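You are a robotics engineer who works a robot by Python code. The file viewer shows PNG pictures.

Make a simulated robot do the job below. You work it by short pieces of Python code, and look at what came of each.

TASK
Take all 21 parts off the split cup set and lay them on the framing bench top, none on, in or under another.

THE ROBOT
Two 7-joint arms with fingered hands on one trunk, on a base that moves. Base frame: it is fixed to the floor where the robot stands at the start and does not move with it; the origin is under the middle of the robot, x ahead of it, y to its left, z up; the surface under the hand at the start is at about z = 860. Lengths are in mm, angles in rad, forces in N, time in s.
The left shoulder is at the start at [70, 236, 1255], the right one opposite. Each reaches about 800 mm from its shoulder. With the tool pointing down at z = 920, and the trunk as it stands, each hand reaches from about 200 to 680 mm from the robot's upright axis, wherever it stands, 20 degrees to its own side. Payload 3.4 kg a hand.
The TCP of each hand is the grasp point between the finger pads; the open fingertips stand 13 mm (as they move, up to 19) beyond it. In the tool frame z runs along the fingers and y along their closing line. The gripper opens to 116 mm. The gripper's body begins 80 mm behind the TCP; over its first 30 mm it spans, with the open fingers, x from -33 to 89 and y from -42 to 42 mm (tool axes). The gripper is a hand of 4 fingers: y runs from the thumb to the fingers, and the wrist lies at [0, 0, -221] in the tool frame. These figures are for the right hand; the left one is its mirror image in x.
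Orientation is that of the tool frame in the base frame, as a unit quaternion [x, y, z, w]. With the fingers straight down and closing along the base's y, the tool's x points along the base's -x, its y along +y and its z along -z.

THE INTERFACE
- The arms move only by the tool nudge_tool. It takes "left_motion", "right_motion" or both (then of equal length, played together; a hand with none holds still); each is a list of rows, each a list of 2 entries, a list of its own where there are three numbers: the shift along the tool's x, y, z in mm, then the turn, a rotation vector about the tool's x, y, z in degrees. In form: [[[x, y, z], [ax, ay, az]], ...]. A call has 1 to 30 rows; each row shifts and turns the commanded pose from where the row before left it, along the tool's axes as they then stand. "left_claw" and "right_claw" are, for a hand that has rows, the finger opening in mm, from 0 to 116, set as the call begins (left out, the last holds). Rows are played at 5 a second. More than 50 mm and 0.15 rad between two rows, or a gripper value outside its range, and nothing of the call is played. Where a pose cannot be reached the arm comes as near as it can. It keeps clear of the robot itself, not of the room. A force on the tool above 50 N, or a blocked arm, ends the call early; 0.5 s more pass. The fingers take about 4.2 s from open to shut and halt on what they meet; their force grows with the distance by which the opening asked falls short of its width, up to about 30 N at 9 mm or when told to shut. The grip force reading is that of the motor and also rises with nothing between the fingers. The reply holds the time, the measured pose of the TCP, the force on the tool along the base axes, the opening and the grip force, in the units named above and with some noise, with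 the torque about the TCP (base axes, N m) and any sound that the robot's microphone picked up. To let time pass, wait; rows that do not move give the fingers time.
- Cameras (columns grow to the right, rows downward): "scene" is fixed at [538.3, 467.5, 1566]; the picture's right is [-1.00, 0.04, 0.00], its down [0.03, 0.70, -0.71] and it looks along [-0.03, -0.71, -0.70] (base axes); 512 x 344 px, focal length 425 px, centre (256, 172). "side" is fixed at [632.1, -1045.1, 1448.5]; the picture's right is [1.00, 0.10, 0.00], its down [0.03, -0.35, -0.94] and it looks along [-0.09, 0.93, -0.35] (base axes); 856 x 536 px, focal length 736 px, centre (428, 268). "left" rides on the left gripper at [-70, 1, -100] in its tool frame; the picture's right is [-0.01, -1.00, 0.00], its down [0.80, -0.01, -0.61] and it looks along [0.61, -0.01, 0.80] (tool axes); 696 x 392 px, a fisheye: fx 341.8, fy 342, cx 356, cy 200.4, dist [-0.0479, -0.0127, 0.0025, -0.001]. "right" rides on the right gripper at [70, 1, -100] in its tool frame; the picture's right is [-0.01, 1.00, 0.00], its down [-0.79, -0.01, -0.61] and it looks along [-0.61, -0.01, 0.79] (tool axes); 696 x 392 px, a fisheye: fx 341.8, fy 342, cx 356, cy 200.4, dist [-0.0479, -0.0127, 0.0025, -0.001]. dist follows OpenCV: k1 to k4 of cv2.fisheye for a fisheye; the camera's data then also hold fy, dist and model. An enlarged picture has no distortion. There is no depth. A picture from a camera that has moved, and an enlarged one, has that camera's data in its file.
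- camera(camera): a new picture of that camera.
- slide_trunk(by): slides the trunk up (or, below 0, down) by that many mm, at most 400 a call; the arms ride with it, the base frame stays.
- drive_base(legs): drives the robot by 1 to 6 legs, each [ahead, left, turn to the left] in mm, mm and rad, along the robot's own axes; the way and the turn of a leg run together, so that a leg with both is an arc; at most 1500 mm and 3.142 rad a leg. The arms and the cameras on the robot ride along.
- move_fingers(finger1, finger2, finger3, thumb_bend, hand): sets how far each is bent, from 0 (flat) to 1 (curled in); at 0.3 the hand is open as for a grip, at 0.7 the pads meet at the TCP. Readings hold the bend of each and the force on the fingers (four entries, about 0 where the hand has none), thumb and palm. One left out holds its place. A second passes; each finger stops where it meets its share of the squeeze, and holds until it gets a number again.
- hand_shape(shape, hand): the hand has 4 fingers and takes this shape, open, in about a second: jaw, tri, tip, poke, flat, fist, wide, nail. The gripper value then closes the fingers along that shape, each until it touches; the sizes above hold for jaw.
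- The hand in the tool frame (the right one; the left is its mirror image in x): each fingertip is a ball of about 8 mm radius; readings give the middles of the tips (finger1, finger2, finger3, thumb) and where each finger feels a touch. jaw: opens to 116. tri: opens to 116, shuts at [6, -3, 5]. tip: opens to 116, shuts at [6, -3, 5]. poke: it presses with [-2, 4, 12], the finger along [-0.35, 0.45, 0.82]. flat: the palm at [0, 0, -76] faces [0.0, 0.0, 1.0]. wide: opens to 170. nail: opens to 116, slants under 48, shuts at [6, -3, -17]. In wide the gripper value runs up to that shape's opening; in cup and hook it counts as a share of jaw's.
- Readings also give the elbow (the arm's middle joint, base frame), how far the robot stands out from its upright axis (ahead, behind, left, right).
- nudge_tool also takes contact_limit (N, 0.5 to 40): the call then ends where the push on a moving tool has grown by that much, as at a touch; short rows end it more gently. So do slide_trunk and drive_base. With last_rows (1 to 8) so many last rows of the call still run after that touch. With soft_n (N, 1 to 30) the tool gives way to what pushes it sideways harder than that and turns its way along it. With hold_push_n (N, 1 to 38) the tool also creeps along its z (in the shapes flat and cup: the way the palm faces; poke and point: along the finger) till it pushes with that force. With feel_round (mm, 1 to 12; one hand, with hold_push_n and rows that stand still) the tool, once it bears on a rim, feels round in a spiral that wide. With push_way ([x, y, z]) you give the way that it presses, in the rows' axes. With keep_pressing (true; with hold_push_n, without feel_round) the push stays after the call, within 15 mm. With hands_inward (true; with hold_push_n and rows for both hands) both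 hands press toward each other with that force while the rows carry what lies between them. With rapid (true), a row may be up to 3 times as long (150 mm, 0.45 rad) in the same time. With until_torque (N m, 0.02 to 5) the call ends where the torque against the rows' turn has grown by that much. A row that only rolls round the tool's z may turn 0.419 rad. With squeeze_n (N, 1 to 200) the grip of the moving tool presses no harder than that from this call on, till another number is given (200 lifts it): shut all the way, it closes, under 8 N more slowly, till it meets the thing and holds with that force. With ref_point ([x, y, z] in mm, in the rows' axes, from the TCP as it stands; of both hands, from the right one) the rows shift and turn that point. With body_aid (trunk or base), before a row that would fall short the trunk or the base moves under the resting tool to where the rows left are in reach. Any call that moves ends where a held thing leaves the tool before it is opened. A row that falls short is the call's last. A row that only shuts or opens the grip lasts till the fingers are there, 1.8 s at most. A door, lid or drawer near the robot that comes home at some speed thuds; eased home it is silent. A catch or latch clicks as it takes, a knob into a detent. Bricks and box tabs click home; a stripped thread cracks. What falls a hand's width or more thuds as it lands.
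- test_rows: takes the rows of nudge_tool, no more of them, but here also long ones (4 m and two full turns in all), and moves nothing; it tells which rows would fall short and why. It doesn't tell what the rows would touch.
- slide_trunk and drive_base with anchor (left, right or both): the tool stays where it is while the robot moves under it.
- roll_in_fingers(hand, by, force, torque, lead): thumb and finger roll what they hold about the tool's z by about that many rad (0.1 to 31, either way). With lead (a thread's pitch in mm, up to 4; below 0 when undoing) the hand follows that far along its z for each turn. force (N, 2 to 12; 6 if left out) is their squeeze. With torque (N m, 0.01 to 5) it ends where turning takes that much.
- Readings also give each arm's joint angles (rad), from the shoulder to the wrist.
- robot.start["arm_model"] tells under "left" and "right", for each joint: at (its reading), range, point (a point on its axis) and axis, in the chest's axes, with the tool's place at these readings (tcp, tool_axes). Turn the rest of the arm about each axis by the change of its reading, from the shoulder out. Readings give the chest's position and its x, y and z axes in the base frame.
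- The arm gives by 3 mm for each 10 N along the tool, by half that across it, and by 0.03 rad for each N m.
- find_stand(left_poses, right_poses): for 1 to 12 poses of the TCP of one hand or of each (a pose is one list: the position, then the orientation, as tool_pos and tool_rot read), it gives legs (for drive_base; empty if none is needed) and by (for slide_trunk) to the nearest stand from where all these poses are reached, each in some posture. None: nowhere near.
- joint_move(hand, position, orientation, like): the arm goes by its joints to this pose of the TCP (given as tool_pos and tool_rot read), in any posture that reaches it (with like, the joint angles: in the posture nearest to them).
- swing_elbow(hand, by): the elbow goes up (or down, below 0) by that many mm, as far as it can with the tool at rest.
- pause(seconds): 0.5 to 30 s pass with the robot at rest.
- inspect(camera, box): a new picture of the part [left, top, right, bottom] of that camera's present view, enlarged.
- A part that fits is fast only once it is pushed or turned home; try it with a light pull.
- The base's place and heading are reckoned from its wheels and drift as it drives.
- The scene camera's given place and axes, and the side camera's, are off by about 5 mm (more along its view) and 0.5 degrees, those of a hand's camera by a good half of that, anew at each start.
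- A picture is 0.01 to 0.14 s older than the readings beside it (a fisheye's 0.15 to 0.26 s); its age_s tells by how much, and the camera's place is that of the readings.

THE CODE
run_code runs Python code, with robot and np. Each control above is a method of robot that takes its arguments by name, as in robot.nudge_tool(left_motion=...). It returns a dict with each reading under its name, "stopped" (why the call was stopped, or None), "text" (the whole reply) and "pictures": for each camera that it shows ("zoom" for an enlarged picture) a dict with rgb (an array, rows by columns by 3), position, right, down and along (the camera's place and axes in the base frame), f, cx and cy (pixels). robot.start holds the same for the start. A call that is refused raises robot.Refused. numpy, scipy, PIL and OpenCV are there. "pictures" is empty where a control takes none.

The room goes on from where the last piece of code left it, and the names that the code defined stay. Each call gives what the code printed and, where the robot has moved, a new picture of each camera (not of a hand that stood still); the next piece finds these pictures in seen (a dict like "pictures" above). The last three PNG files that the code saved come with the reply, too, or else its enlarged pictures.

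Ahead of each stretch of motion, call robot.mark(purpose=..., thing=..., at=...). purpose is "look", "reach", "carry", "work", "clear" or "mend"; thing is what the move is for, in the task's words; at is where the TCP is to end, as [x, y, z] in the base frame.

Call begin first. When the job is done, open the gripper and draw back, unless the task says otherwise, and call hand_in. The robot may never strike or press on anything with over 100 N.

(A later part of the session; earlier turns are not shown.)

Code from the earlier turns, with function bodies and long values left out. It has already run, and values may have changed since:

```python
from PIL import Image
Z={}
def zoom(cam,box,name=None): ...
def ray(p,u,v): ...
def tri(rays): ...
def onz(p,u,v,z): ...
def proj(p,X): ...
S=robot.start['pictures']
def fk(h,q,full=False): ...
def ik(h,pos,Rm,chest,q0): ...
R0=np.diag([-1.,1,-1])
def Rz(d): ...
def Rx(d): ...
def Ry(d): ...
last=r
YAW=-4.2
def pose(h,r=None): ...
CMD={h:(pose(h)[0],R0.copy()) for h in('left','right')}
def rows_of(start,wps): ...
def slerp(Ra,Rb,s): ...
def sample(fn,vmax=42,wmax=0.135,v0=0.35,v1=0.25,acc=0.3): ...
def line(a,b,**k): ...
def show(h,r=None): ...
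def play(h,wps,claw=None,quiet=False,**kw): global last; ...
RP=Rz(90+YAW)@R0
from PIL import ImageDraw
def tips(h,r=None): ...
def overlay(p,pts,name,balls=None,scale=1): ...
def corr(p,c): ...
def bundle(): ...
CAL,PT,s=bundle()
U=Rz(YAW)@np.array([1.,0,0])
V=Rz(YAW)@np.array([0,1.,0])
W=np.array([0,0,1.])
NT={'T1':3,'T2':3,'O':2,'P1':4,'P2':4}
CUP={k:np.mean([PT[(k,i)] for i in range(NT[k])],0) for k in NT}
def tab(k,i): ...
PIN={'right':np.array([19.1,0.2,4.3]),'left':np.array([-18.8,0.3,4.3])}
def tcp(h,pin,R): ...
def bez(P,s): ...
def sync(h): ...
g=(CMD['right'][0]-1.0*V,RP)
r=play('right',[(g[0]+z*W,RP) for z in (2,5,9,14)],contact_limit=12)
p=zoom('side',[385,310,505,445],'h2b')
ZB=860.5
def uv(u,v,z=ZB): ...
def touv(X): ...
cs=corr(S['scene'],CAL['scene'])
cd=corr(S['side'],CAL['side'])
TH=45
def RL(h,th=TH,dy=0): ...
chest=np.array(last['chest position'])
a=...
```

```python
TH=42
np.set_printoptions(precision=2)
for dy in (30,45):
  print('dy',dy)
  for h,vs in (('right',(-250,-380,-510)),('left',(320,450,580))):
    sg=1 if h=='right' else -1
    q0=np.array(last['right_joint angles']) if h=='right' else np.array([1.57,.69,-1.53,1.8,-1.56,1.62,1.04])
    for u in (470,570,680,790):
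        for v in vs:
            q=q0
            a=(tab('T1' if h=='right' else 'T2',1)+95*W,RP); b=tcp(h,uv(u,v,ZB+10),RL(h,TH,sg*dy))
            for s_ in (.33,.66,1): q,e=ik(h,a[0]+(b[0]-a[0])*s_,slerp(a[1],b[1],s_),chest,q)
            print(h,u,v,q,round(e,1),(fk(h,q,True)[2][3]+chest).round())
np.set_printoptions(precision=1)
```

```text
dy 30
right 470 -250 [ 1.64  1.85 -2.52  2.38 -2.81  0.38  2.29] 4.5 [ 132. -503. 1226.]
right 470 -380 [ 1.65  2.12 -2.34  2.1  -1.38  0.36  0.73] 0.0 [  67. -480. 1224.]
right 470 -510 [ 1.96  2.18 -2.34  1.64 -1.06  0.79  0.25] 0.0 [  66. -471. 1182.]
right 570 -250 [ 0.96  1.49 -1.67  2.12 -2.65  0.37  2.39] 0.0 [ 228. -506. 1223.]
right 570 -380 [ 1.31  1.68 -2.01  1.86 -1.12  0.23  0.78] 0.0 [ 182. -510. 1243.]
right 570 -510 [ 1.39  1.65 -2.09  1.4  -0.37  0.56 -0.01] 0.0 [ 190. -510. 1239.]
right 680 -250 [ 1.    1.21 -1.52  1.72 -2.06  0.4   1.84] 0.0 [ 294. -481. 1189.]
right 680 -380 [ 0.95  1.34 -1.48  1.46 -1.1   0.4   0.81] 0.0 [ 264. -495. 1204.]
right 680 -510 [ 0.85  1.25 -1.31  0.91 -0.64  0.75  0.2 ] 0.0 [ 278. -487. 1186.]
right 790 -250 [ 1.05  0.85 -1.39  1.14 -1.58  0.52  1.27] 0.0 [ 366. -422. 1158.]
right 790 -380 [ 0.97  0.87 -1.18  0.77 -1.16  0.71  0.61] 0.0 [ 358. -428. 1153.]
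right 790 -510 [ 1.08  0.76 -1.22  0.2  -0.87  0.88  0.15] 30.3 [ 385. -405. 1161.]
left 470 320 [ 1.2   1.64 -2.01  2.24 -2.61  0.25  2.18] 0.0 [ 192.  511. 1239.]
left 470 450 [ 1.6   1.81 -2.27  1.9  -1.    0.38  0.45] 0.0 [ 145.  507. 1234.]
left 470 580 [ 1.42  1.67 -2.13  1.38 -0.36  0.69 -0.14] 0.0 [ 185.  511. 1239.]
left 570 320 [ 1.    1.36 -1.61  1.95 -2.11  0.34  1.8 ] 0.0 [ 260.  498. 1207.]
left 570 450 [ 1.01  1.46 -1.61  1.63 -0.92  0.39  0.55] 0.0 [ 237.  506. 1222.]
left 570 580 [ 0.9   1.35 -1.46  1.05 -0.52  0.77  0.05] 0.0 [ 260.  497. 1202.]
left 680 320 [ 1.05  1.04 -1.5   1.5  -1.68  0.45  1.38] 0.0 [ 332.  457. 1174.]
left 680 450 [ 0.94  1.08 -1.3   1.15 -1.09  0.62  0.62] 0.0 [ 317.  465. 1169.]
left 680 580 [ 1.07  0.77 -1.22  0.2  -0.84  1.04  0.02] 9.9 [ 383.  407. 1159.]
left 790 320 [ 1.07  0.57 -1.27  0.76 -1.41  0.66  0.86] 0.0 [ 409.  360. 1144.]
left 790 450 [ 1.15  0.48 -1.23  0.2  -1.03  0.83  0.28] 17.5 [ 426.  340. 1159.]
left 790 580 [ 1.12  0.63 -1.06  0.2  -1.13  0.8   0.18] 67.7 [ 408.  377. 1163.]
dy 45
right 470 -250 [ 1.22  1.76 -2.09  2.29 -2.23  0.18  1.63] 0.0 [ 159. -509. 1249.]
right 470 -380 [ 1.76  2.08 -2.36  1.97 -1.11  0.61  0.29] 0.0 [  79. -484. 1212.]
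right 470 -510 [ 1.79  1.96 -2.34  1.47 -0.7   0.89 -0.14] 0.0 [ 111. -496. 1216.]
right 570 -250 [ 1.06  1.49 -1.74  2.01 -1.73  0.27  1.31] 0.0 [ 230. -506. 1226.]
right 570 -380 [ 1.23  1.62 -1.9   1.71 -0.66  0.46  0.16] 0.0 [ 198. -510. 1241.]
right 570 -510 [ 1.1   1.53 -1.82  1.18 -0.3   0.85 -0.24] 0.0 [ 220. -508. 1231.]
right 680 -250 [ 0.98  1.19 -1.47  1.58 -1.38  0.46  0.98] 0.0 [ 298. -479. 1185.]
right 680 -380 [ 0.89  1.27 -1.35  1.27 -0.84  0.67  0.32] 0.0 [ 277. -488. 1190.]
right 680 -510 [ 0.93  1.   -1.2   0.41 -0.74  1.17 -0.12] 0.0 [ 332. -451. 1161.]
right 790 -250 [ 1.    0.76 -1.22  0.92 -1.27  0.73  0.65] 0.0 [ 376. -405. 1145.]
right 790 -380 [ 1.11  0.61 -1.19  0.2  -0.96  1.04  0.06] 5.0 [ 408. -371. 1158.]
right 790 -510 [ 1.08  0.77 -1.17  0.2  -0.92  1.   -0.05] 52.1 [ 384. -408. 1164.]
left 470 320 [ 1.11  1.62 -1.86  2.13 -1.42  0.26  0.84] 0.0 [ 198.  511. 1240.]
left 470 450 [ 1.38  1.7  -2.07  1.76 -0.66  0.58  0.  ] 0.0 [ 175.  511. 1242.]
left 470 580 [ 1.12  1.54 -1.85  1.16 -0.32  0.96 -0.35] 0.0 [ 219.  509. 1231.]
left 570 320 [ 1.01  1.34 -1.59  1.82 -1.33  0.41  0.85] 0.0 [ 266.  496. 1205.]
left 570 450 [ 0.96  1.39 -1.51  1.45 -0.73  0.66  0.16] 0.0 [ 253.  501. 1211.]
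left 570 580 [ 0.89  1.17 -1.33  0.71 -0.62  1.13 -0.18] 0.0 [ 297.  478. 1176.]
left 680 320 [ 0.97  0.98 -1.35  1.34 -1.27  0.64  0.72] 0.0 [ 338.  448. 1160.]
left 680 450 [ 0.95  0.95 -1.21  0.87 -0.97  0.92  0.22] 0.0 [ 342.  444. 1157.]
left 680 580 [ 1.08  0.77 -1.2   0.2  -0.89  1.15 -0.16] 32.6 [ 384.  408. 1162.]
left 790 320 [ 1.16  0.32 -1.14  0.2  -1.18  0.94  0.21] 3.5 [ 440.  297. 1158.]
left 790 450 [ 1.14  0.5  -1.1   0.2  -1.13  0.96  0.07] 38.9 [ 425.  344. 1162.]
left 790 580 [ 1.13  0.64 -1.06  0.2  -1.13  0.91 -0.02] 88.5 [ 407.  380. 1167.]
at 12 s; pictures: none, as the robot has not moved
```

```python
TH=33
WID={('T',0):67,('T',1):79,('T',2):67,('O',0):55,('O',1):55,('P',0):78,('P',1):97,('P',2):97,('P',3):78}
LEN={'T':83.5,'O':68.5,'P':98.5}   # pinch to lower edge
RAD={'T':43,'O':33,'P':53}
SPOT={('T1',2):(690,-215,18),('T1',1):(672,-328,18),('T1',0):(565,-415,18),
      ('P1',3):(810,-205,18),('P1',2):(795,-335,18),('P1',1):(690,-455,18),('P1',0):(575,-530,18),
      ('O',1):(585,-210,25),('O',0):(570,-310,25),
      ('T2',0):(575,290,-20),('T2',1):(570,402,-20),('T2',2):(455,575,-20),
      ('P2',0):(790,255,-18),('P2',1):(690,350,-18),('P2',2):(690,482,-18),('P2',3):(572,525,-18)}
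CSPOT={'O':(465,-190),'T1':(470,-300),'P1':(480,-432),'T2':(470,295),'P2':(480,425)}
def outline(key):
    if key in CSPOT:
        t=np.linspace(0,6.283,60); return np.array(CSPOT[key])+RAD[key[0]]*np.c_[np.cos(t),np.sin(t)]
    u,v,a=SPOT[key]; w=WID[(key[0][0],key[1])]/2; L=LEN[key[0][0]]
    P=np.array([(-9,-12),(11,-12),(11,-w),(L,-w),(L,w),(11,w),(11,12),(-9,12),(-9,-12)],float)
    P=np.vstack([np.linspace(a_,b_,12) for a_,b_ in zip(P,P[1:])])
    return P@Rz(a)[:2,:2].T+[u,v]
from scipy.spatial.distance import cdist
def layout():
    O={k:outline(k) for k in list(SPOT)+list(CSPOT)}
    B=np.array([(509,-136),(757,-136),(757,213),(509,213),(509,-136)]); O['board']=np.vstack([np.linspace(a_,b_,60) for a_,b_ in zip(B,B[1:])])
    im=Image.new('RGB',(1400,620),'white'); d=ImageDraw.Draw(im); d.rectangle([4,10,1375,606],outline='black')
    for k,P in O.items():
        d.line([(700-v,1010-u) for u,v in P],fill='blue'); d.text((690-P[:,1].mean(),1010-P[:,0].mean()),str(k),fill='black')
    im.save('lay.png')
    print({k:round(min(cdist(O[k],O[j]).min() for j in O if j!=k)) for k in O})
layout()
np.set_printoptions(precision=2)
for k,(u,v,dy) in SPOT.items():
    h='right' if v<0 else 'left'
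    q=np.array(last['right_joint angles']) if h=='right' else np.array([1.57,.69,-1.53,1.8,-1.56,1.62,1.04])
    a=(tab(*k)+95*W,RP); b=tcp(h,uv(u,v,ZB+10+.84*LEN[k[0][0]])+50*Rz(dy)@U,RL(h,TH,dy))
    for s_ in (.33,.66,1): q,e=ik(h,a[0]+(b[0]-a[0])*s_,slerp(a[1],b[1],s_),chest,q)
    q2,e2=ik(h,*tcp(h,uv(u,v,ZB+10),RL(h,TH,dy)),chest,q)
    print(k,q,round(e,1),q2,round(e2,1))
np.set_printoptions(precision=1)
```

```text
{('T1', 2): 19, ('T1', 1): 21, ('T1', 0): 24, ('P1', 3): 25, ('P1', 2): 22, ('P1', 1): 25, ('P1', 0): 25, ('O', 1): 19, ('O', 0): 21, ('T2', 0): 17, ('T2', 1): 30, ('T2', 2): 34, ('P2', 0): 17, ('P2', 1): 17, ('P2', 2): 18, ('P2', 3): 18, 'O': 34, 'T1': 34, 'P1': 24, 'T2': 35, 'P2': 30, 'board': 17}
('T1', 2) [ 1.23  0.94 -1.46  1.59 -2.06  0.89  2.11] 0.0 [ 1.07  1.03 -1.52  1.7  -2.25  0.75  2.25] 0.0
('T1', 1) [ 1.24  1.2  -1.5   1.59 -1.83  0.77  1.8 ] 0.0 [ 1.09  1.28 -1.58  1.66 -1.95  0.57  1.89] 0.0
('T1', 0) [ 1.31  1.65 -1.68  1.88 -1.67  0.64  1.58] 0.0 [ 1.19  1.68 -1.83  1.87 -1.72  0.38  1.55] 0.0
('P1', 3) [ 1.33  0.46 -1.43  0.73 -1.76  0.86  1.61] 0.0 [ 1.17  0.62 -1.49  0.99 -1.88  0.71  1.78] 0.0
('P1', 2) [ 1.29  0.68 -1.35  0.72 -1.59  0.88  1.29] 0.0 [ 1.11  0.83 -1.38  0.93 -1.61  0.69  1.36] 0.0
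('P1', 1) [ 1.22  1.22 -1.42  1.2  -1.42  0.81  1.21] 0.0 [ 1.02  1.29 -1.47  1.25 -1.3   0.58  1.1 ] 0.0
('P1', 0) [ 1.31  1.63 -1.65  1.48 -1.2   0.73  0.98] 0.0 [ 1.21  1.64 -1.85  1.44 -0.89  0.49  0.66] 0.0
('O', 1) [ 1.15  1.2  -1.52  2.04 -2.22  0.86  2.25] 0.0 [ 1.    1.29 -1.59  2.1  -2.45  0.72  2.37] 0.0
('O', 0) [ 1.21  1.47 -1.61  2.02 -1.97  0.68  1.91] 0.0 [ 1.09  1.55 -1.71  2.04 -2.16  0.48  2.  ] 0.0
('T2', 0) [ 1.2   1.13 -1.51  1.95 -2.11  0.86  2.11] 0.0 [ 1.04  1.22 -1.58  1.99 -2.33  0.69  2.22] 0.0
('T2', 1) [ 1.25  1.34 -1.56  1.81 -1.78  0.73  1.67] 0.0 [ 1.12  1.41 -1.66  1.83 -1.87  0.5   1.68] 0.0
('T2', 2) [ 1.43  1.76 -1.8   1.67 -1.17  0.73  0.82] 0.0 [ 1.43  1.77 -2.05  1.59 -0.92  0.56  0.49] 0.0
('P2', 0) [ 1.36  0.22 -1.44  0.48 -1.65  0.86  1.41] 0.0 [ 1.21  0.44 -1.52  0.84 -1.77  0.7   1.61] 0.0
('P2', 1) [ 1.28  0.87 -1.45  1.33 -1.78  0.85  1.66] 0.0 [ 1.12  0.97 -1.51  1.42 -1.87  0.65  1.72] 0.0
('P2', 2) [ 1.26  0.92 -1.37  0.97 -1.46  0.89  1.13] 0.0 [ 1.06  1.01 -1.38  1.06 -1.39  0.7   1.05] 0.0
('P2', 3) [ 1.25  1.4  -1.52  1.48 -1.37  0.77  1.15] 0.0 [ 1.08  1.44 -1.6   1.47 -1.21  0.53  0.94] 0.0
at 12 s; pictures: lay.png
```

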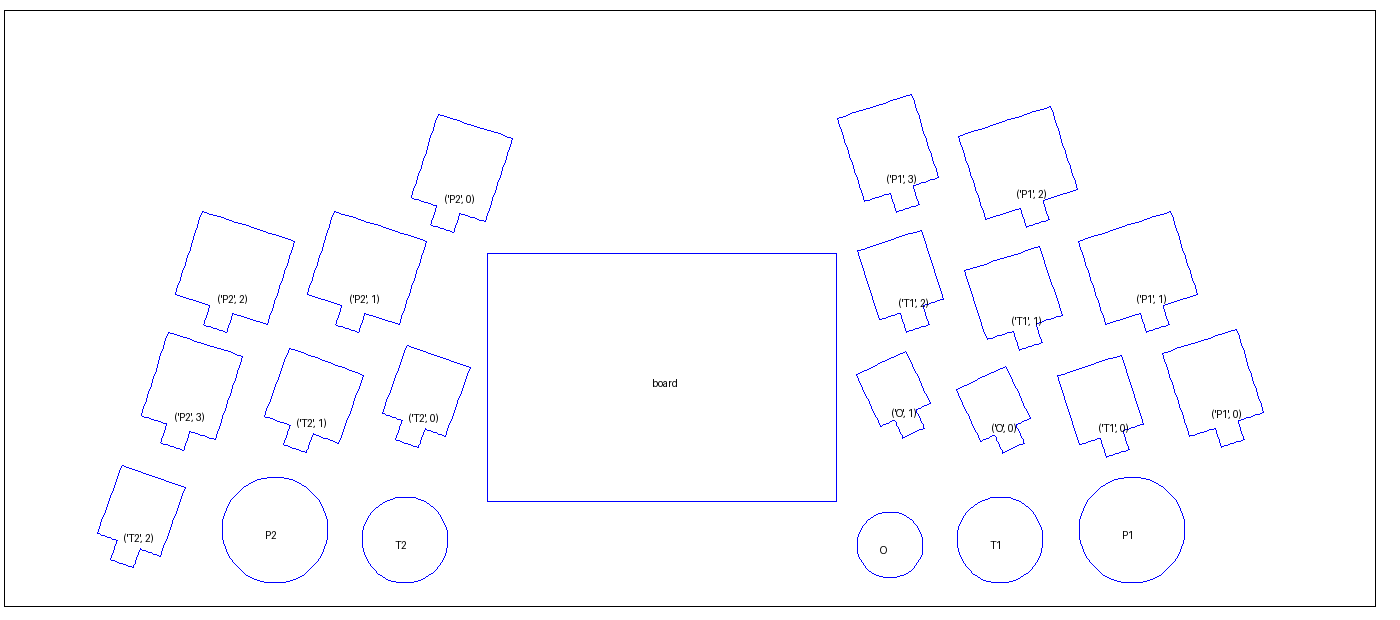

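```python
LEFTIN={k:set(range(NT[k])) for k in NT}
CPOS={k:CUP[k][:2].copy() for k in CUP}; CRIM={k:CUP[k][2]-20.5 for k in CUP}
def clear_pts(X,skip=None):
    """least distance of points to cups, tabs, board"""
    X=np.atleast_2d(X); best=(1e9,None)
    for k in CPOS:
        if k==skip: continue
        dr=np.linalg.norm(X[:,:2]-CPOS[k],axis=1)-RAD[k[0]]; dz=X[:,2]-CRIM[k]
        d=np.hypot(np.maximum(dr,0),np.maximum(dz,0))+np.minimum(np.maximum(dr,dz),0); best=min(best,(d.min(),k))
        for i in LEFTIN[k]:
            q=np.abs((X-(tab(k,i)-10*W))@np.array([U,V,W]).T)-[12,3,10]
            best=min(best,(np.linalg.norm(np.maximum(q,0),axis=1).min(),k+str(i)))
    q=np.abs((X-uv(633,38,867))@np.array([U,V,W]).T)-[124,175,8]
    return min(best,(np.linalg.norm(np.maximum(q,0),axis=1).min(),'board'))
def hand_pts(h,half=29):
    s=1 if h=='right' else -1; P=[]
    for x in (-28,-19,-10,10,19,28):
        for sy in (-1,1): P+=[(x,sy*half,13),(x,sy*(half+9),5),(x,sy*(half-8),5),(x,sy*max(58,half+12),-38)]
    for y in (-42,0,42): P+=[(33,y,-80),(-33,y,-80)]
    P+=[(89,y,-90) for y in (-14,14)]+[(-55,0,-100)]
    return np.array(P,float)*[s,1,1]
def plate_pts(h,key):
    w=WID[(key[0][0],key[1])]/2; L=LEN[key[0][0]]
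    return PIN[h]+np.array([(0,y,z) for y in np.linspace(-w,w,13) for z in (L,L*.75,L/2)])
def sm(s): s=np.clip(s,0,1); return s*s*(3-2*s)
def chain(parts):
    def fn(s):
        x=min(s,1-1e-9)*len(parts); return parts[int(x)](x-int(x))
    return fn
def sgn(h): return 1 if h=='right' else -1
HF=11.0; DRAG=5
def laygeo(h,key):
    u,v,dy=SPOT[key]; L=LEN[key[0][0]]; e=Rz(dy)@U; F=uv(u,v); R=RL(h,TH,dy)
    a0=np.radians(TH); a1=np.arccos((HF-1)/L)
    def arc(s):
        a=a0+(a1-a0)*s
        return tcp(h,F+e*(L*(np.sin(a1)-np.sin(a))+DRAG*(1-s))+W*(1+L*np.cos(a)),R)
    return arc,e,R,dy
def carry_fn(h,key,hover=8):
    arc,e,R,dy=laygeo(h,key); L=LEN[key[0][0]]
    p0=CMD[h][0]+CMD[h][1]@PIN[h]
    top=CUP[key[0]][2]-(0 if LEFTIN[key[0]] else 14)
    p1=np.r_[p0[:2],top+L+2]
    p3=arc(0)[0]+R@PIN[h]+hover*W
    out=-sgn(h)*V
    for extra in range(0,120,8):
        ctrl=[p1,p1+(22+extra)*W,p1+(22+extra)*W+out*110,np.r_[p3[:2],p1[2]+extra-15],p3]
        f2=lambda s,ctrl=ctrl: tcp(h,bez(ctrl,s),RL(h,TH*sm((s-.15)/.8),sgn(h)*90+(dy-sgn(h)*90)*sm((s-.04)/.92)))
        c=min(clear_pts(w[0]+np.vstack([plate_pts(h,key),hand_pts(h,18)])@w[1].T) for w in map(f2,np.linspace(.12,1,45)))
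        if c[0]>12: break
    return chain([lambda s:tcp(h,p0+(p1-p0)*s,RP),f2]),c,extra
LEFTIN['T1'].discard(2)
fn,c,extra=carry_fn('right',('T1',2)); wps=sample(fn,vmax=32,wmax=.12,acc=.15)
print(c,extra,len(wps))
print(robot.test_rows(right_motion=rows_of(CMD['right'],wps))['text'])
robot.mark(purpose='carry',thing='teal divider',at=laygeo('right',('T1',2))[0](1)[0].tolist())
r=play('right',wps)
print(r['right_fingertips'],r['right_joint angles'],r['chest position'])
def zat(cam,X,half,name):
    p=corr(robot.camera(camera=cam)['pictures'][cam],CAL[cam]); u,v=proj(p,X)[0]; H,Wd=p['rgb'].shape[:2]
    u=np.clip(u,half,Wd-half); v=np.clip(v,half*.7,H-half*.7)
    return zoom(cam,[int(u-half),int(v-half*.7),int(u+half),int(v+half*.7)],name)
zat('side',pose('right')[0]-25*W,90,'h2b');
```

```text
(np.float64(16.081319747573872), 'T11') 8 20
every row is in reach
right fingertips at the last pose, as now bent (base frame): [[710.0, -237.0, 938.0], [743.0, -242.0, 959.0], [745.0, -252.0, 959.0], [717.0, -270.0, 939.0]]
t 16.6 stop None pos [726.5, -253.5, 951.0] err [-0.4 -1.7 -2.5] aerr [0.1 0.1 0.1] F [1.0, -0.3, -1.4] open 11.6 grip 12.4 [11.5, 0.0, 0.1, 0.1, 11.5, 0.0]
    ['right_touch: [[18.1, 12.7, 3.8], -, -, [18.3, -11.0, 3.7]]', "right joints allow a turn about the tool's z of: [0.873, -5.411]"]
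[[18.7, 18.3, 4.8], [-19.6, 5.2, 2.9], [-18.7, -4.6, 3.2], [18.6, -16.4, 4.3]] [1.216, 0.969, -1.468, 1.635, -2.086, 0.887, 2.135] [123.1, -0.0, 1258.1]
at 17 s; pictures: scene, right, side, h2b.png
```

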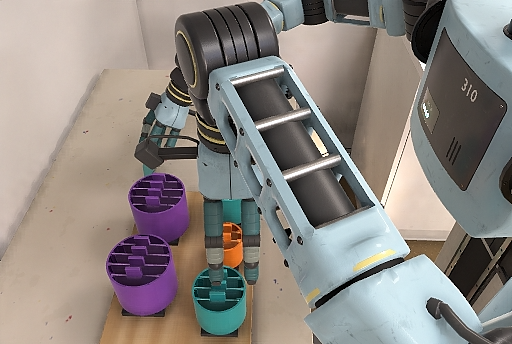

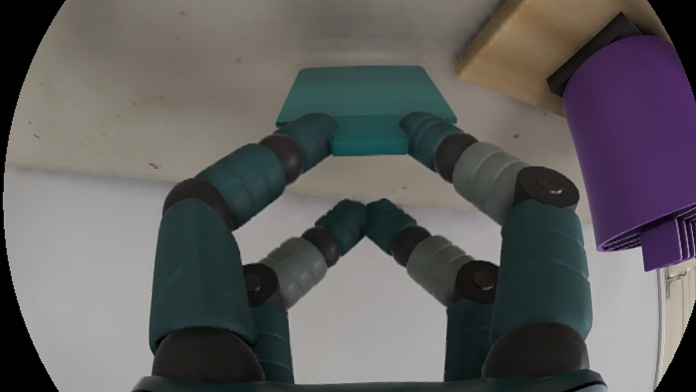

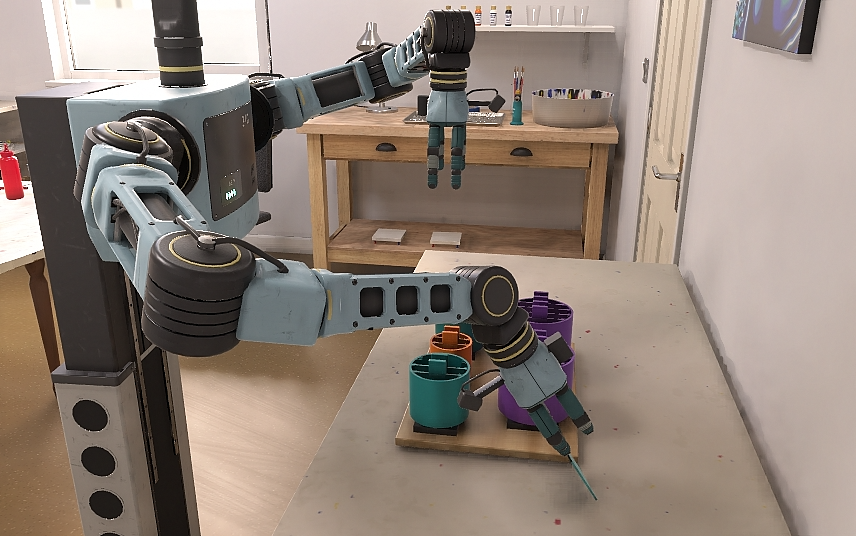

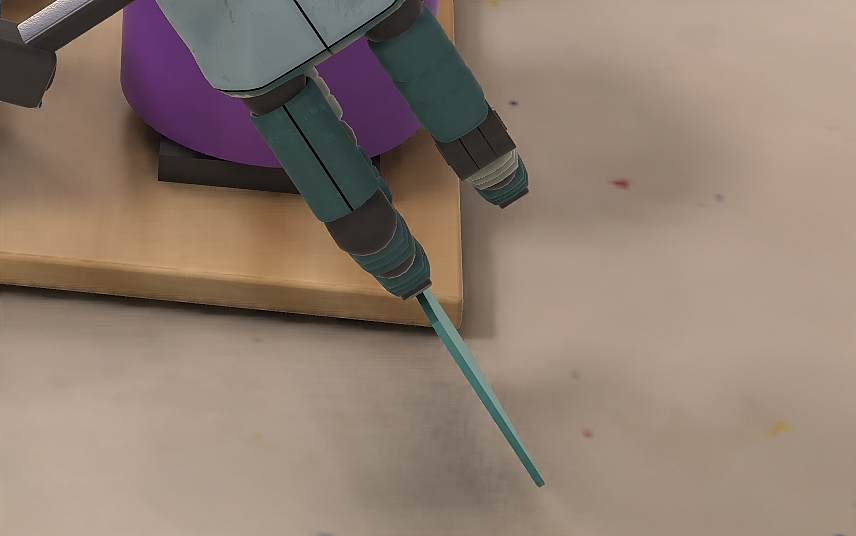

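```python
h='right'; key=('T1',2); sync(h)
arc,e,R,dy=laygeo(h,key); a=CMD[h]
fn=chain([lambda s:(a[0]+(arc(0)[0]-a[0])*s,R),arc])
wps=sample(fn,vmax=12)
r=play(h,wps,squeeze_n=6,contact_limit=8)
print(r['right_fingertips'],tips(h))
zat('side',pose('right')[0],90,'h2b');
```

```text
t 20.4 stop None pos [688.0, -260.8, 886.8] err [2.3 1.1 1.3] aerr [-0.1  0.1  0.1] F [-1.1, -0.1, 0.6] open 11.8 grip 5.8 [6.0, 0.1, 0.0, 0.1, 6.0, 0.0]
    ['right_touch: [[19.7, 13.1, 5.5], -, -, [18.7, -10.8, 5.0]]', "right joints allow a turn about the tool's z of: [0.873, -5.76]"]
[[18.9, 19.1, 3.5], [-18.9, 6.5, 4.0], [-18.7, -5.9, 3.9], [17.6, -17.5, 5.3]] [[ 669.9 -245.6  873.6]
 [ 704.  -250.2  893.7]
 [ 706.7 -262.2  893.7]
 [ 680.6 -280.7  872.8]]
at 20 s; pictures: scene, right, side, h2b.png
```

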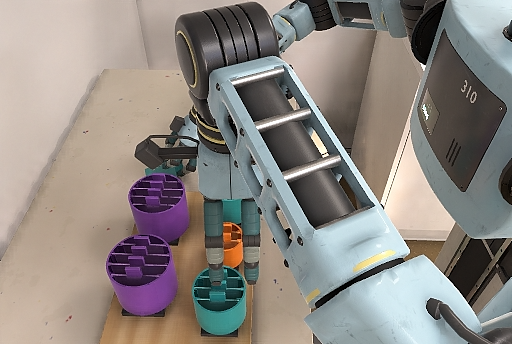

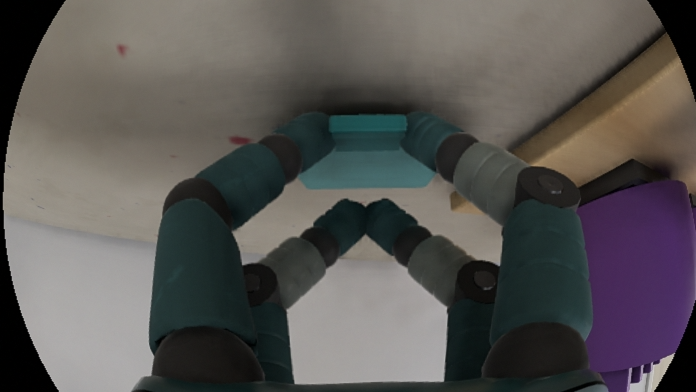

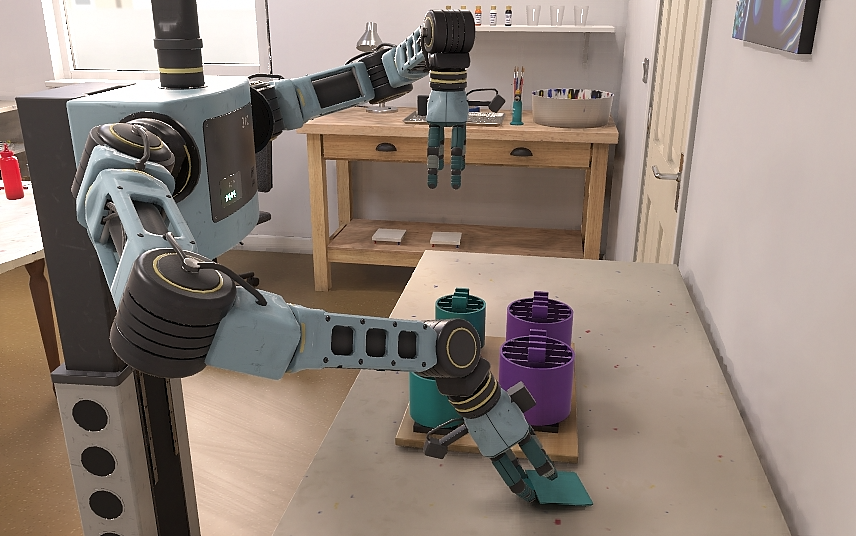

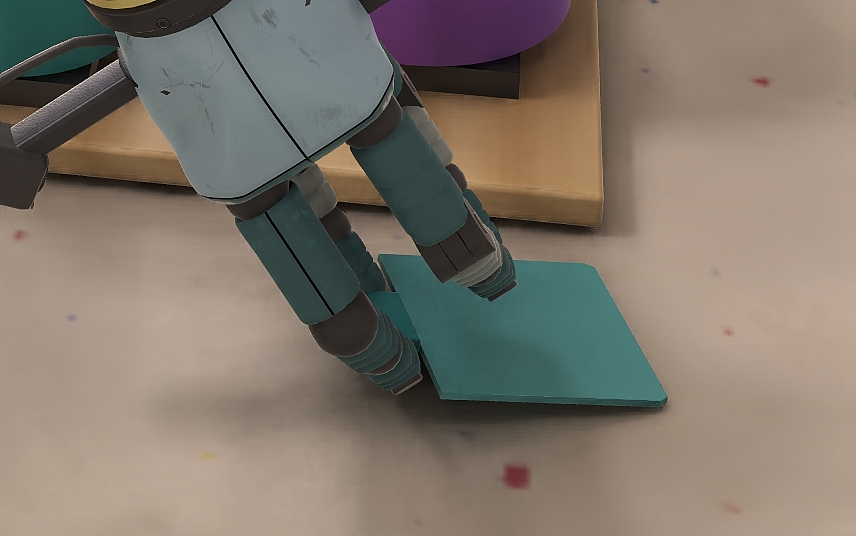

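```python
def reach_fn(h,key,dy0,th0=None):
    th0=TH if th0 is None else th0
    p0=CMD[h][0]+CMD[h][1]@PIN[h]; p3=tab(*key)-8.0*W; p2=p3+14*W
    for extra in range(0,160,8):
        ctrl=[p0,np.r_[p0[:2],max(p0[2],p2[2]+extra-10)],p2+(30+extra)*W-sgn(h)*V*50,p2+(22+extra*.6)*W,p2]
        f1=lambda s,ctrl=ctrl: tcp(h,bez(ctrl,s),RL(h,th0*(1-sm((s-.03)/.7)),dy0+(sgn(h)*90-dy0)*sm((s-.03)/.8)))
        c=min(clear_pts(w[0]+hand_pts(h)@w[1].T) for w in map(f1,np.linspace(0,.9,45)))
        if c[0]>14: break
    return chain([f1,lambda s:tcp(h,p2+(p3-p2)*s,RP)]),c,extra
NAME={'T':'teal','O':'orange','P':'purple'}
def release(h,key,down=0):
    robot.mark(purpose='clear',thing=NAME[key[0][0]]+' divider',at=CMD[h][0].tolist())
    w=(CMD[h][0]-down*W,CMD[h][1])
    play(h,[w]*(2 if down else 1),claw=42)
def reach(h,key,dy0,th0=None):
    fn,c,extra=reach_fn(h,key,dy0,th0); wps=sample(fn,vmax=36,wmax=.135,acc=.13,v1=.08)
    print('reach',key,c,extra,len(wps)); assert c[0]>8
    robot.mark(purpose='reach',thing=NAME[key[0][0]]+' divider',at=wps[-1][0].tolist())
    play(h,wps,claw=42)
rr=robot.camera(camera='right'); print([k for k in rr])
release('right',('T1',2),2)
assert last['right_opening']>30
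reach('right',('T1',1),18)
p=zoom('right',[270,40,460,230],'h1b')
zat('side',uv(730,-200),100,'h2b');
```

```text
['stopped', 'text', 'taken', 'pictures']
t 21.5 stop None pos [686.6, -258.8, 885.2] err [0.9 3.1 1.7] aerr [-0.2  0.2 -0.2] F [-0.3, 0.5, -0.8] open 41.4 grip 0.1 [0.0, 0.0, 0.1, 0.1, 0.1, 0.0]
    ["right joints allow a turn about the tool's z of: [0.873, -5.76]"]
reach ('T1', 1) (np.float64(16.991767309367507), 'T10') 8 18
t 25.6 stop None pos [556.8, -99.2, 978.6] err [1.3 1.5 1.9] aerr [ 0.   0.2 -0.3] F [0.4, -0.5, -0.1] open 41.7 grip 0.1 [0.1, 0.0, 0.0, 0.0, 0.0, 0.0]
    ["right joints allow a turn about the tool's z of: [1.745, -4.189]"]
at 26 s; pictures: scene, right, side, h1b.png, h2b.png
```

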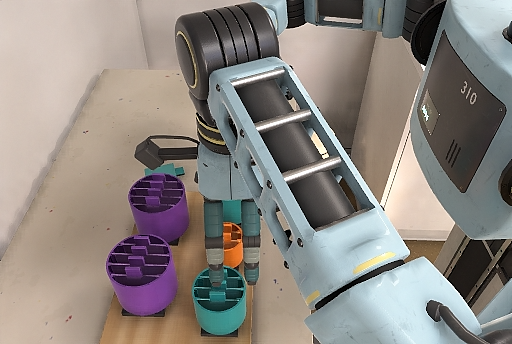

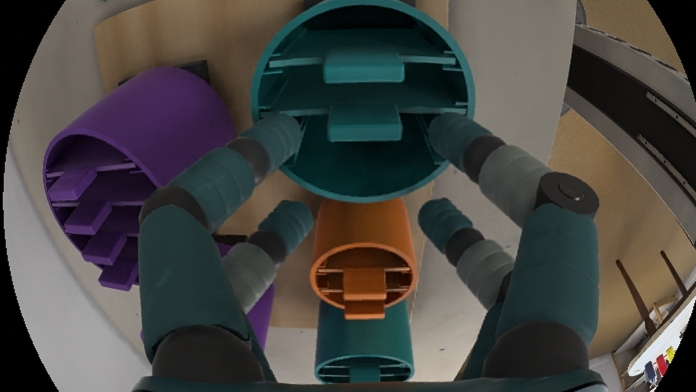

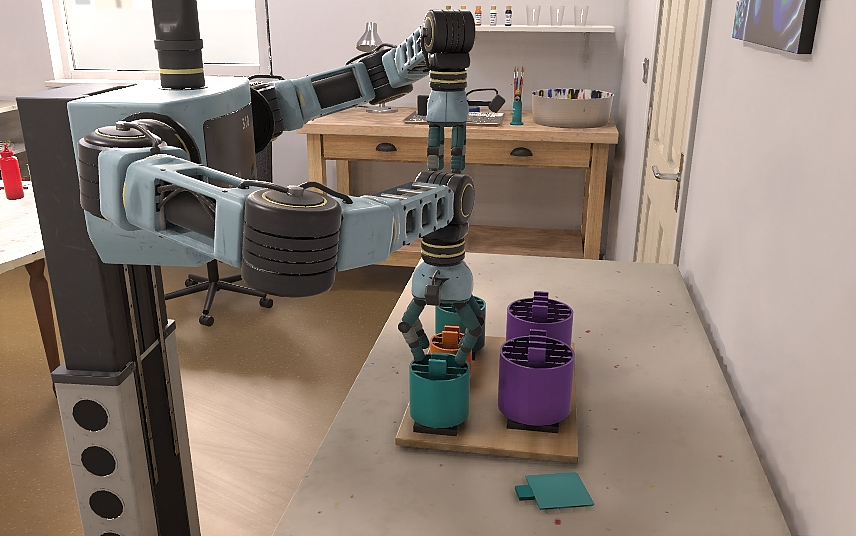

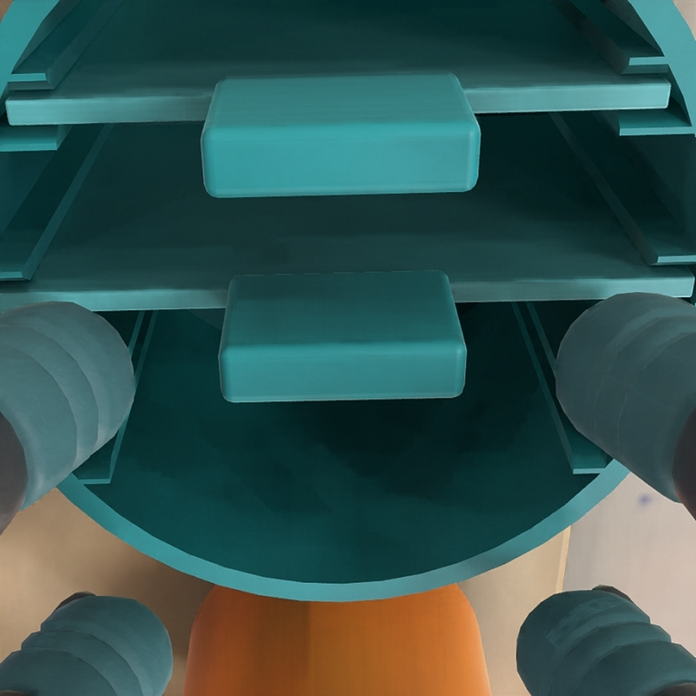

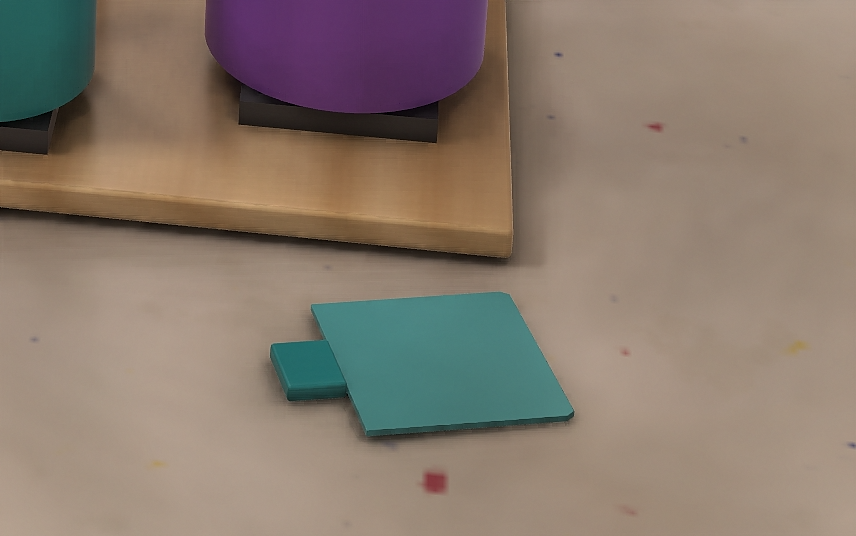

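```python
p=corr(Z['h2b'],CAL['side']); Q=[touv(onz(p,*q)) for q in ((312,305,864),(507,292,862),(575,414,862),(366,432,864),(279,366,867))]
print(Q,np.linalg.norm(Q[2]-Q[3]),np.linalg.norm(Q[0]-Q[3]))
CMD['right']=(CMD['right'][0]+np.array([1.2,1.8,1.7]),CMD['right'][1])
HF=10.8
OFF={'right':-0.5*V,'left':0*V}
def grip(h,key,off=0*V):
    g=tcp(h,tab(*key)-8.3*W+OFF[h]+off,RP)
    r=play(h,[g]*3,claw=0,squeeze_n=10)
    f=r[h+'_finger forces']; T=np.array(r[h+'_fingertips']); gap=T[0,1]-T[3,1]
    print('   gap',round(gap,1))
    assert f[0]>5 and f[4]>5 and 31<gap<41,'no grip'
    LEFTIN[key[0]].discard(key[1])
def held(h):
    f=last[h+'_finger forces']; T=np.array(last[h+'_fingertips']); return f[0]>3 and f[4]>3 and 31<T[0,1]-T[3,1]<41
def carry(h,key):
    arc,e,R,dy=laygeo(h,key)
    fn,c,extra=carry_fn(h,key,hover=3); wps=sample(fn,vmax=34,wmax=.125,acc=.15,v0=.15,v1=.2)
    print('carry',key,c,extra,len(wps)); assert c[0]>10
    t=robot.test_rows(**{h+'_motion':rows_of(CMD[h],wps+[arc(1)])})['text']; assert t.startswith('every row'),t
    robot.mark(purpose='carry',thing=NAME[key[0][0]]+' divider',at=arc(1)[0].tolist())
    r=play(h,wps); assert not r['stopped'] and held(h)
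    r=play(h,sample(arc,vmax=12,v0=.6,v1=.15,acc=.25),squeeze_n=6); assert not r['stopped']
    print('   tip z',tips(h)[[0,3],2],'held',held(h),r[h+'_joint angles'])
def cycle(h,key,nxt=None,off=0*V):
    grip(h,key,off); carry(h,key); release(h,key)
    assert last[h+'_opening']>30
    if nxt: reach(h,nxt,SPOT[key][2])
cycle('right',('T1',1),('T1',0))
p=zoom('right',[270,40,460,230],'h1b')
```

```text
[array([ 690. , -175.9,  864. ]), array([ 755.3, -154.6,  862. ]), array([ 775.9, -216.6,  862. ]), array([ 710.1, -239.3,  864. ]), array([ 681.1, -214.7,  867. ])] 69.58618103591708 66.50699089725988
t 26.9 stop None pos [555.6, -100.3, 975.9] err [ 0.1  0.9 -0.5] aerr [ 0.   0.2 -0.1] F [0.7, 0.8, 0.4] open 17.9 grip 0.0 [0.7, 0.0, 0.1, 0.0, 1.0, 0.0]
    ['right_touch: [[18.7, 12.9, 4.8], -, -, [19.3, -10.8, 5.2]]', "right joints allow a turn about the tool's z of: [1.745, -4.189]"]
   gap 37.4
Traceback (most recent call last):
  File "code21", line 29, in <module>
    cycle('right',('T1',1),('T1',0))
    ~~~~~^^^^^^^^^^^^^^^^^^^^^^^^^^^
  File "code21", line 26, in cycle
    grip(h,key,off); carry(h,key); release(h,key)
    ~~~~^^^^^^^^^^^
  File "code21", line 12, in grip
    assert f[0]>5 and f[4]>5 and 31<gap<41,'no grip'
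           ^^^^^^^^^^^^^^^^^^^^^^^^^^^^^^^
AssertionError: no grip
at 27 s; pictures: scene, right, side
```

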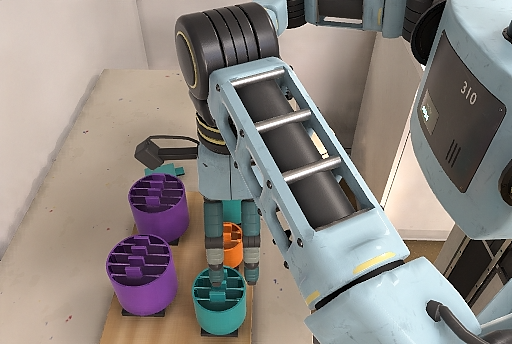

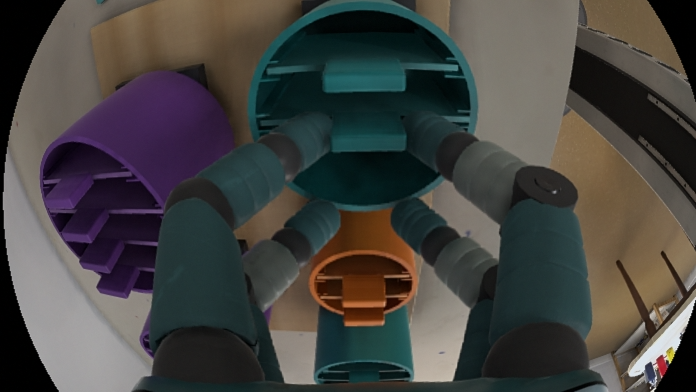

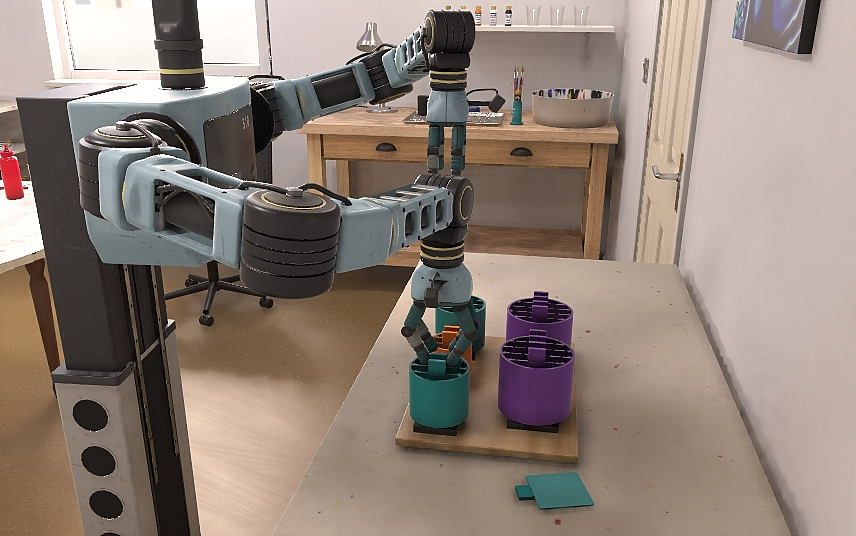

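```python
LEN={'T':82,'O':67,'P':97}
def finish_grip(h,key):
    for _ in range(3):
        f=last[h+'_finger forces']
        if min(f[0],f[4])>7: break
        play(h,[CMD[h]],claw=0,squeeze_n=10)
    f=last[h+'_finger forces']; T=np.array(last[h+'_fingertips']); gap=T[0,1]-T[3,1]
    assert f[0]>5 and f[4]>5 and 31<gap<41,'no grip'
    LEFTIN[key[0]].discard(key[1])
def grip(h,key,off=0*V):
    g=tcp(h,tab(*key)-8.3*W+OFF[h]+off,RP)
    play(h,[g]*6,claw=0,squeeze_n=10); finish_grip(h,key)
h='right'; key=('T1',1)
finish_grip(h,key); carry(h,key); release(h,key); assert last[h+'_opening']>30
reach(h,('T1',0),SPOT[key][2])
p=zoom('right',[270,40,460,230],'h1b')
```

```text
t 27.8 stop None pos [555.6, -100.3, 975.9] err [ 0.1  0.9 -0.5] aerr [ 0.   0.2 -0.1] F [0.3, 0.1, 0.5] open 13.2 grip 9.7 [6.3, 0.0, 0.0, 0.0, 6.6, 0.0]
    ['right_touch: [[18.0, 12.6, 4.8], -, -, [18.6, -11.2, 4.2]]', "right joints allow a turn about the tool's z of: [1.745, -4.189]"]
t 28.1 stop None pos [555.6, -100.3, 975.9] err [ 0.1  0.9 -0.5] aerr [ 0.   0.2 -0.1] F [0.3, -0.5, -0.1] open 13.1 grip 10.1 [8.4, 0.0, 0.0, 0.1, 8.6, 0.0]
    ['right_touch: [[19.1, 13.0, 4.1], -, -, [19.4, -11.0, 4.2]]', "right joints allow a turn about the tool's z of: [1.745, -4.189]"]
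carry ('T1', 1) (np.float64(12.816275160467786), 'T10') 0 21
t 33.6 stop None pos [699.7, -363.0, 948.1] err [-0.3  0.3  0.8] aerr [-0.  -0.   0.1] F [0.1, 0.0, -0.1] open 13.1 grip 10.3 [8.5, 0.1, 0.0, 0.1, 8.5, 0.0]
    ['right_touch: [[18.8, 13.1, 4.2], -, -, [18.6, -10.3, 4.3]]', "right joints allow a turn about the tool's z of: [1.222, -4.887]"]
t 35.5 stop None pos [658.0, -372.7, 885.5] err [-1.5  0.6  0.2] aerr [-0.  -0.   0.1] F [0.4, 0.9, -0.2] open 13.1 grip 6.0 [5.6, 0.1, 0.0, 0.0, 5.4, 0.0]
    ['right_touch: [[18.5, 13.0, 4.0], -, -, [17.7, -11.7, 3.8]]', "right joints allow a turn about the tool's z of: [1.047, -5.061]"]
   tip z [871.9 872.7] held True [1.082, 1.29, -1.562, 1.686, -1.972, 0.572, 1.902]
t 36.7 stop None pos [658.0, -372.7, 885.4] err [-1.5  0.6  0.1] aerr [-0.  -0.   0.1] F [-1.0, 0.2, -0.5] open 42.1 grip 0.1 [0.1, 0.0, 0.0, 0.0, 0.1, 0.1]
    ["right joints allow a turn about the tool's z of: [1.047, -5.061]"]
reach ('T1', 0) (np.float64(17.138166318995687), 'T10') 8 18
t 41.4 stop None pos [554.1, -117.8, 976.1] err [ 0.   2.8 -0.6] aerr [ 0.2  0.2 -0. ] F [0.6, -0.3, 0.0] open 42.6 grip 0.1 [0.0, 0.0, 0.1, 0.1, 0.1, 0.1]
    ["right joints allow a turn about the tool's z of: [1.745, -4.189]"]
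at 41 s; pictures: scene, right, side, h1b.png
```

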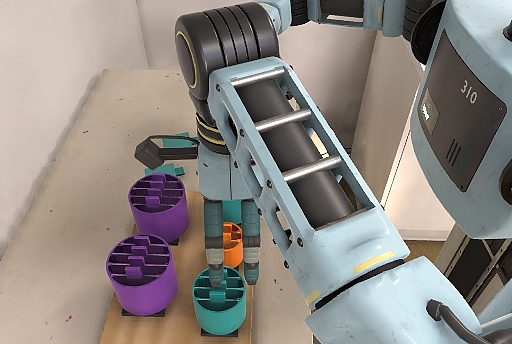

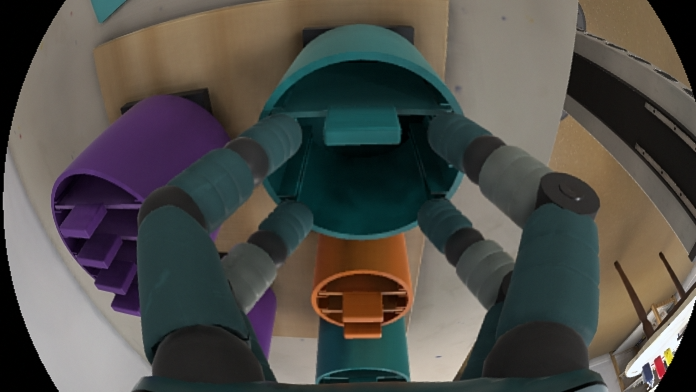

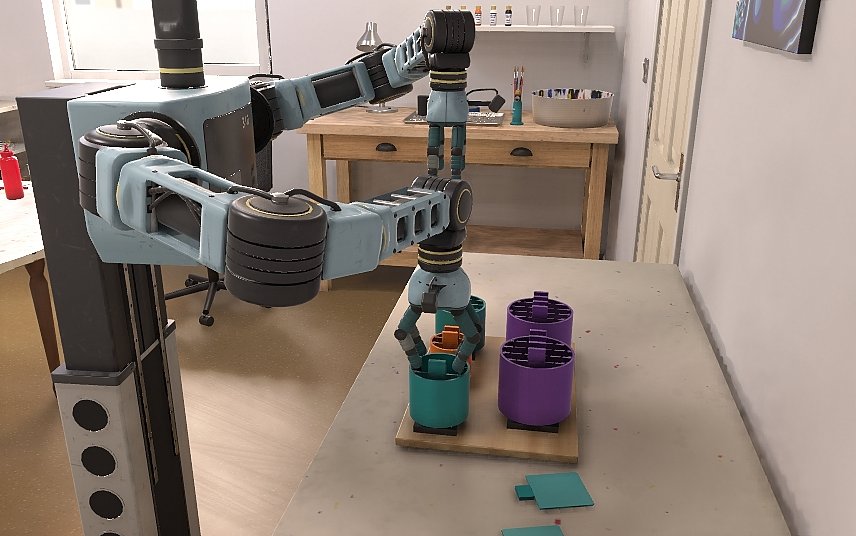

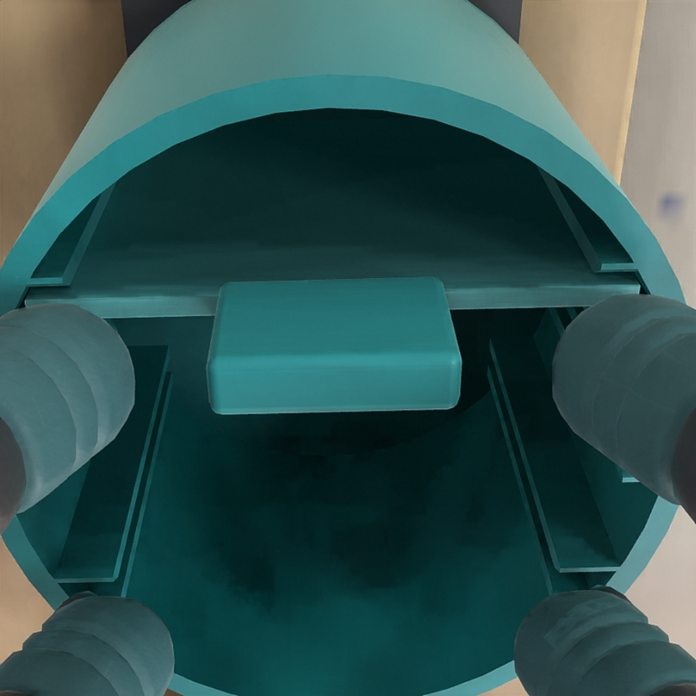

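```python
def grip(h,key,off=0*V):
    err=pose(h)[0]-CMD[h][0]
    CMD[h]=(CMD[h][0]+.3*err,CMD[h][1])
    g=tcp(h,tab(*key)-8.3*W+OFF[h]+off-.6*err,RP)
    play(h,[g]*7,claw=0,squeeze_n=10); finish_grip(h,key)
cycle('right',('T1',0),('P1',3))
p=zoom('right',[270,40,460,230],'h1b')
zat('side',tab('P1',3),50,'h2b');
```

```text
t 43.5 stop None pos [553.7, -122.9, 976.3] err [-0.3 -0.1 -0.5] aerr [ 0.2  0.2 -0. ] F [0.5, 0.1, -0.2] open 13.8 grip 8.3 [0.1, 0.1, 0.0, 0.0, 0.1, 0.1]
    ["right joints allow a turn about the tool's z of: [1.745, -4.189]"]
t 44.0 stop None pos [553.7, -122.9, 976.2] err [-0.3 -0.1 -0.6] aerr [ 0.2  0.2 -0. ] F [0.2, 0.2, -0.9] open 14.4 grip 9.8 [9.2, 0.0, 0.0, 0.1, 9.4, 0.0]
    ['right_touch: [[18.1, 12.9, 4.6], -, -, [17.7, -10.9, 4.6]]', "right joints allow a turn about the tool's z of: [1.745, -4.189]"]
carry ('T1', 0) (np.float64(17.052693944605494), 'T1') 0 20
t 49.3 stop None pos [586.1, -441.5, 947.5] err [-0.9  0.7  0.2] aerr [-0.4  0.2 -0. ] F [0.6, 0.0, 0.3] open 14.0 grip 9.4 [9.5, 0.1, 0.1, 0.0, 9.5, 0.0]
    ['right_touch: [[19.8, 12.3, 3.8], -, -, [18.6, -10.5, 3.9]]', "right joints allow a turn about the tool's z of: [1.396, -4.538]"]
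t 51.2 stop None pos [545.9, -453.0, 886.0] err [-0.5 -0.8  0.7] aerr [0.2 0.4 0. ] F [0.3, 0.0, 0.6] open 14.6 grip 6.1 [5.6, 0.1, 0.0, 0.1, 5.7, 0.2]
    ['right_touch: [[19.3, 12.4, 4.0], -, -, [18.5, -11.4, 3.4]]', "right joints allow a turn about the tool's z of: [1.396, -4.538]"]
   tip z [873.3 872.4] held True [1.154, 1.691, -1.785, 1.881, -1.717, 0.386, 1.552]
t 52.4 stop None pos [546.0, -452.9, 885.9] err [-0.4 -0.7  0.6] aerr [0.2 0.4 0. ] F [-0.8, -0.4, 0.3] open 42.3 grip 0.0 [0.0, 0.1, 0.0, 0.0, 0.0, 0.0]
    ["right joints allow a turn about the tool's z of: [1.396, -4.538]"]
reach ('P1', 3) (np.float64(17.320840361517927), 'P13') 8 20
t 57.5 stop None pos [693.0, -40.6, 991.2] err [-0.4 -0.2  0.1] aerr [ 0.   0.  -0.3] F [0.0, -0.1, 0.6] open 42.3 grip 0.1 [0.1, 0.1, 0.0, 0.0, 0.0, 0.1]
    ["right joints allow a turn about the tool's z of: [2.094, -3.84]"]
at 58 s; pictures: scene, right, side, h1b.png, h2b.png
```

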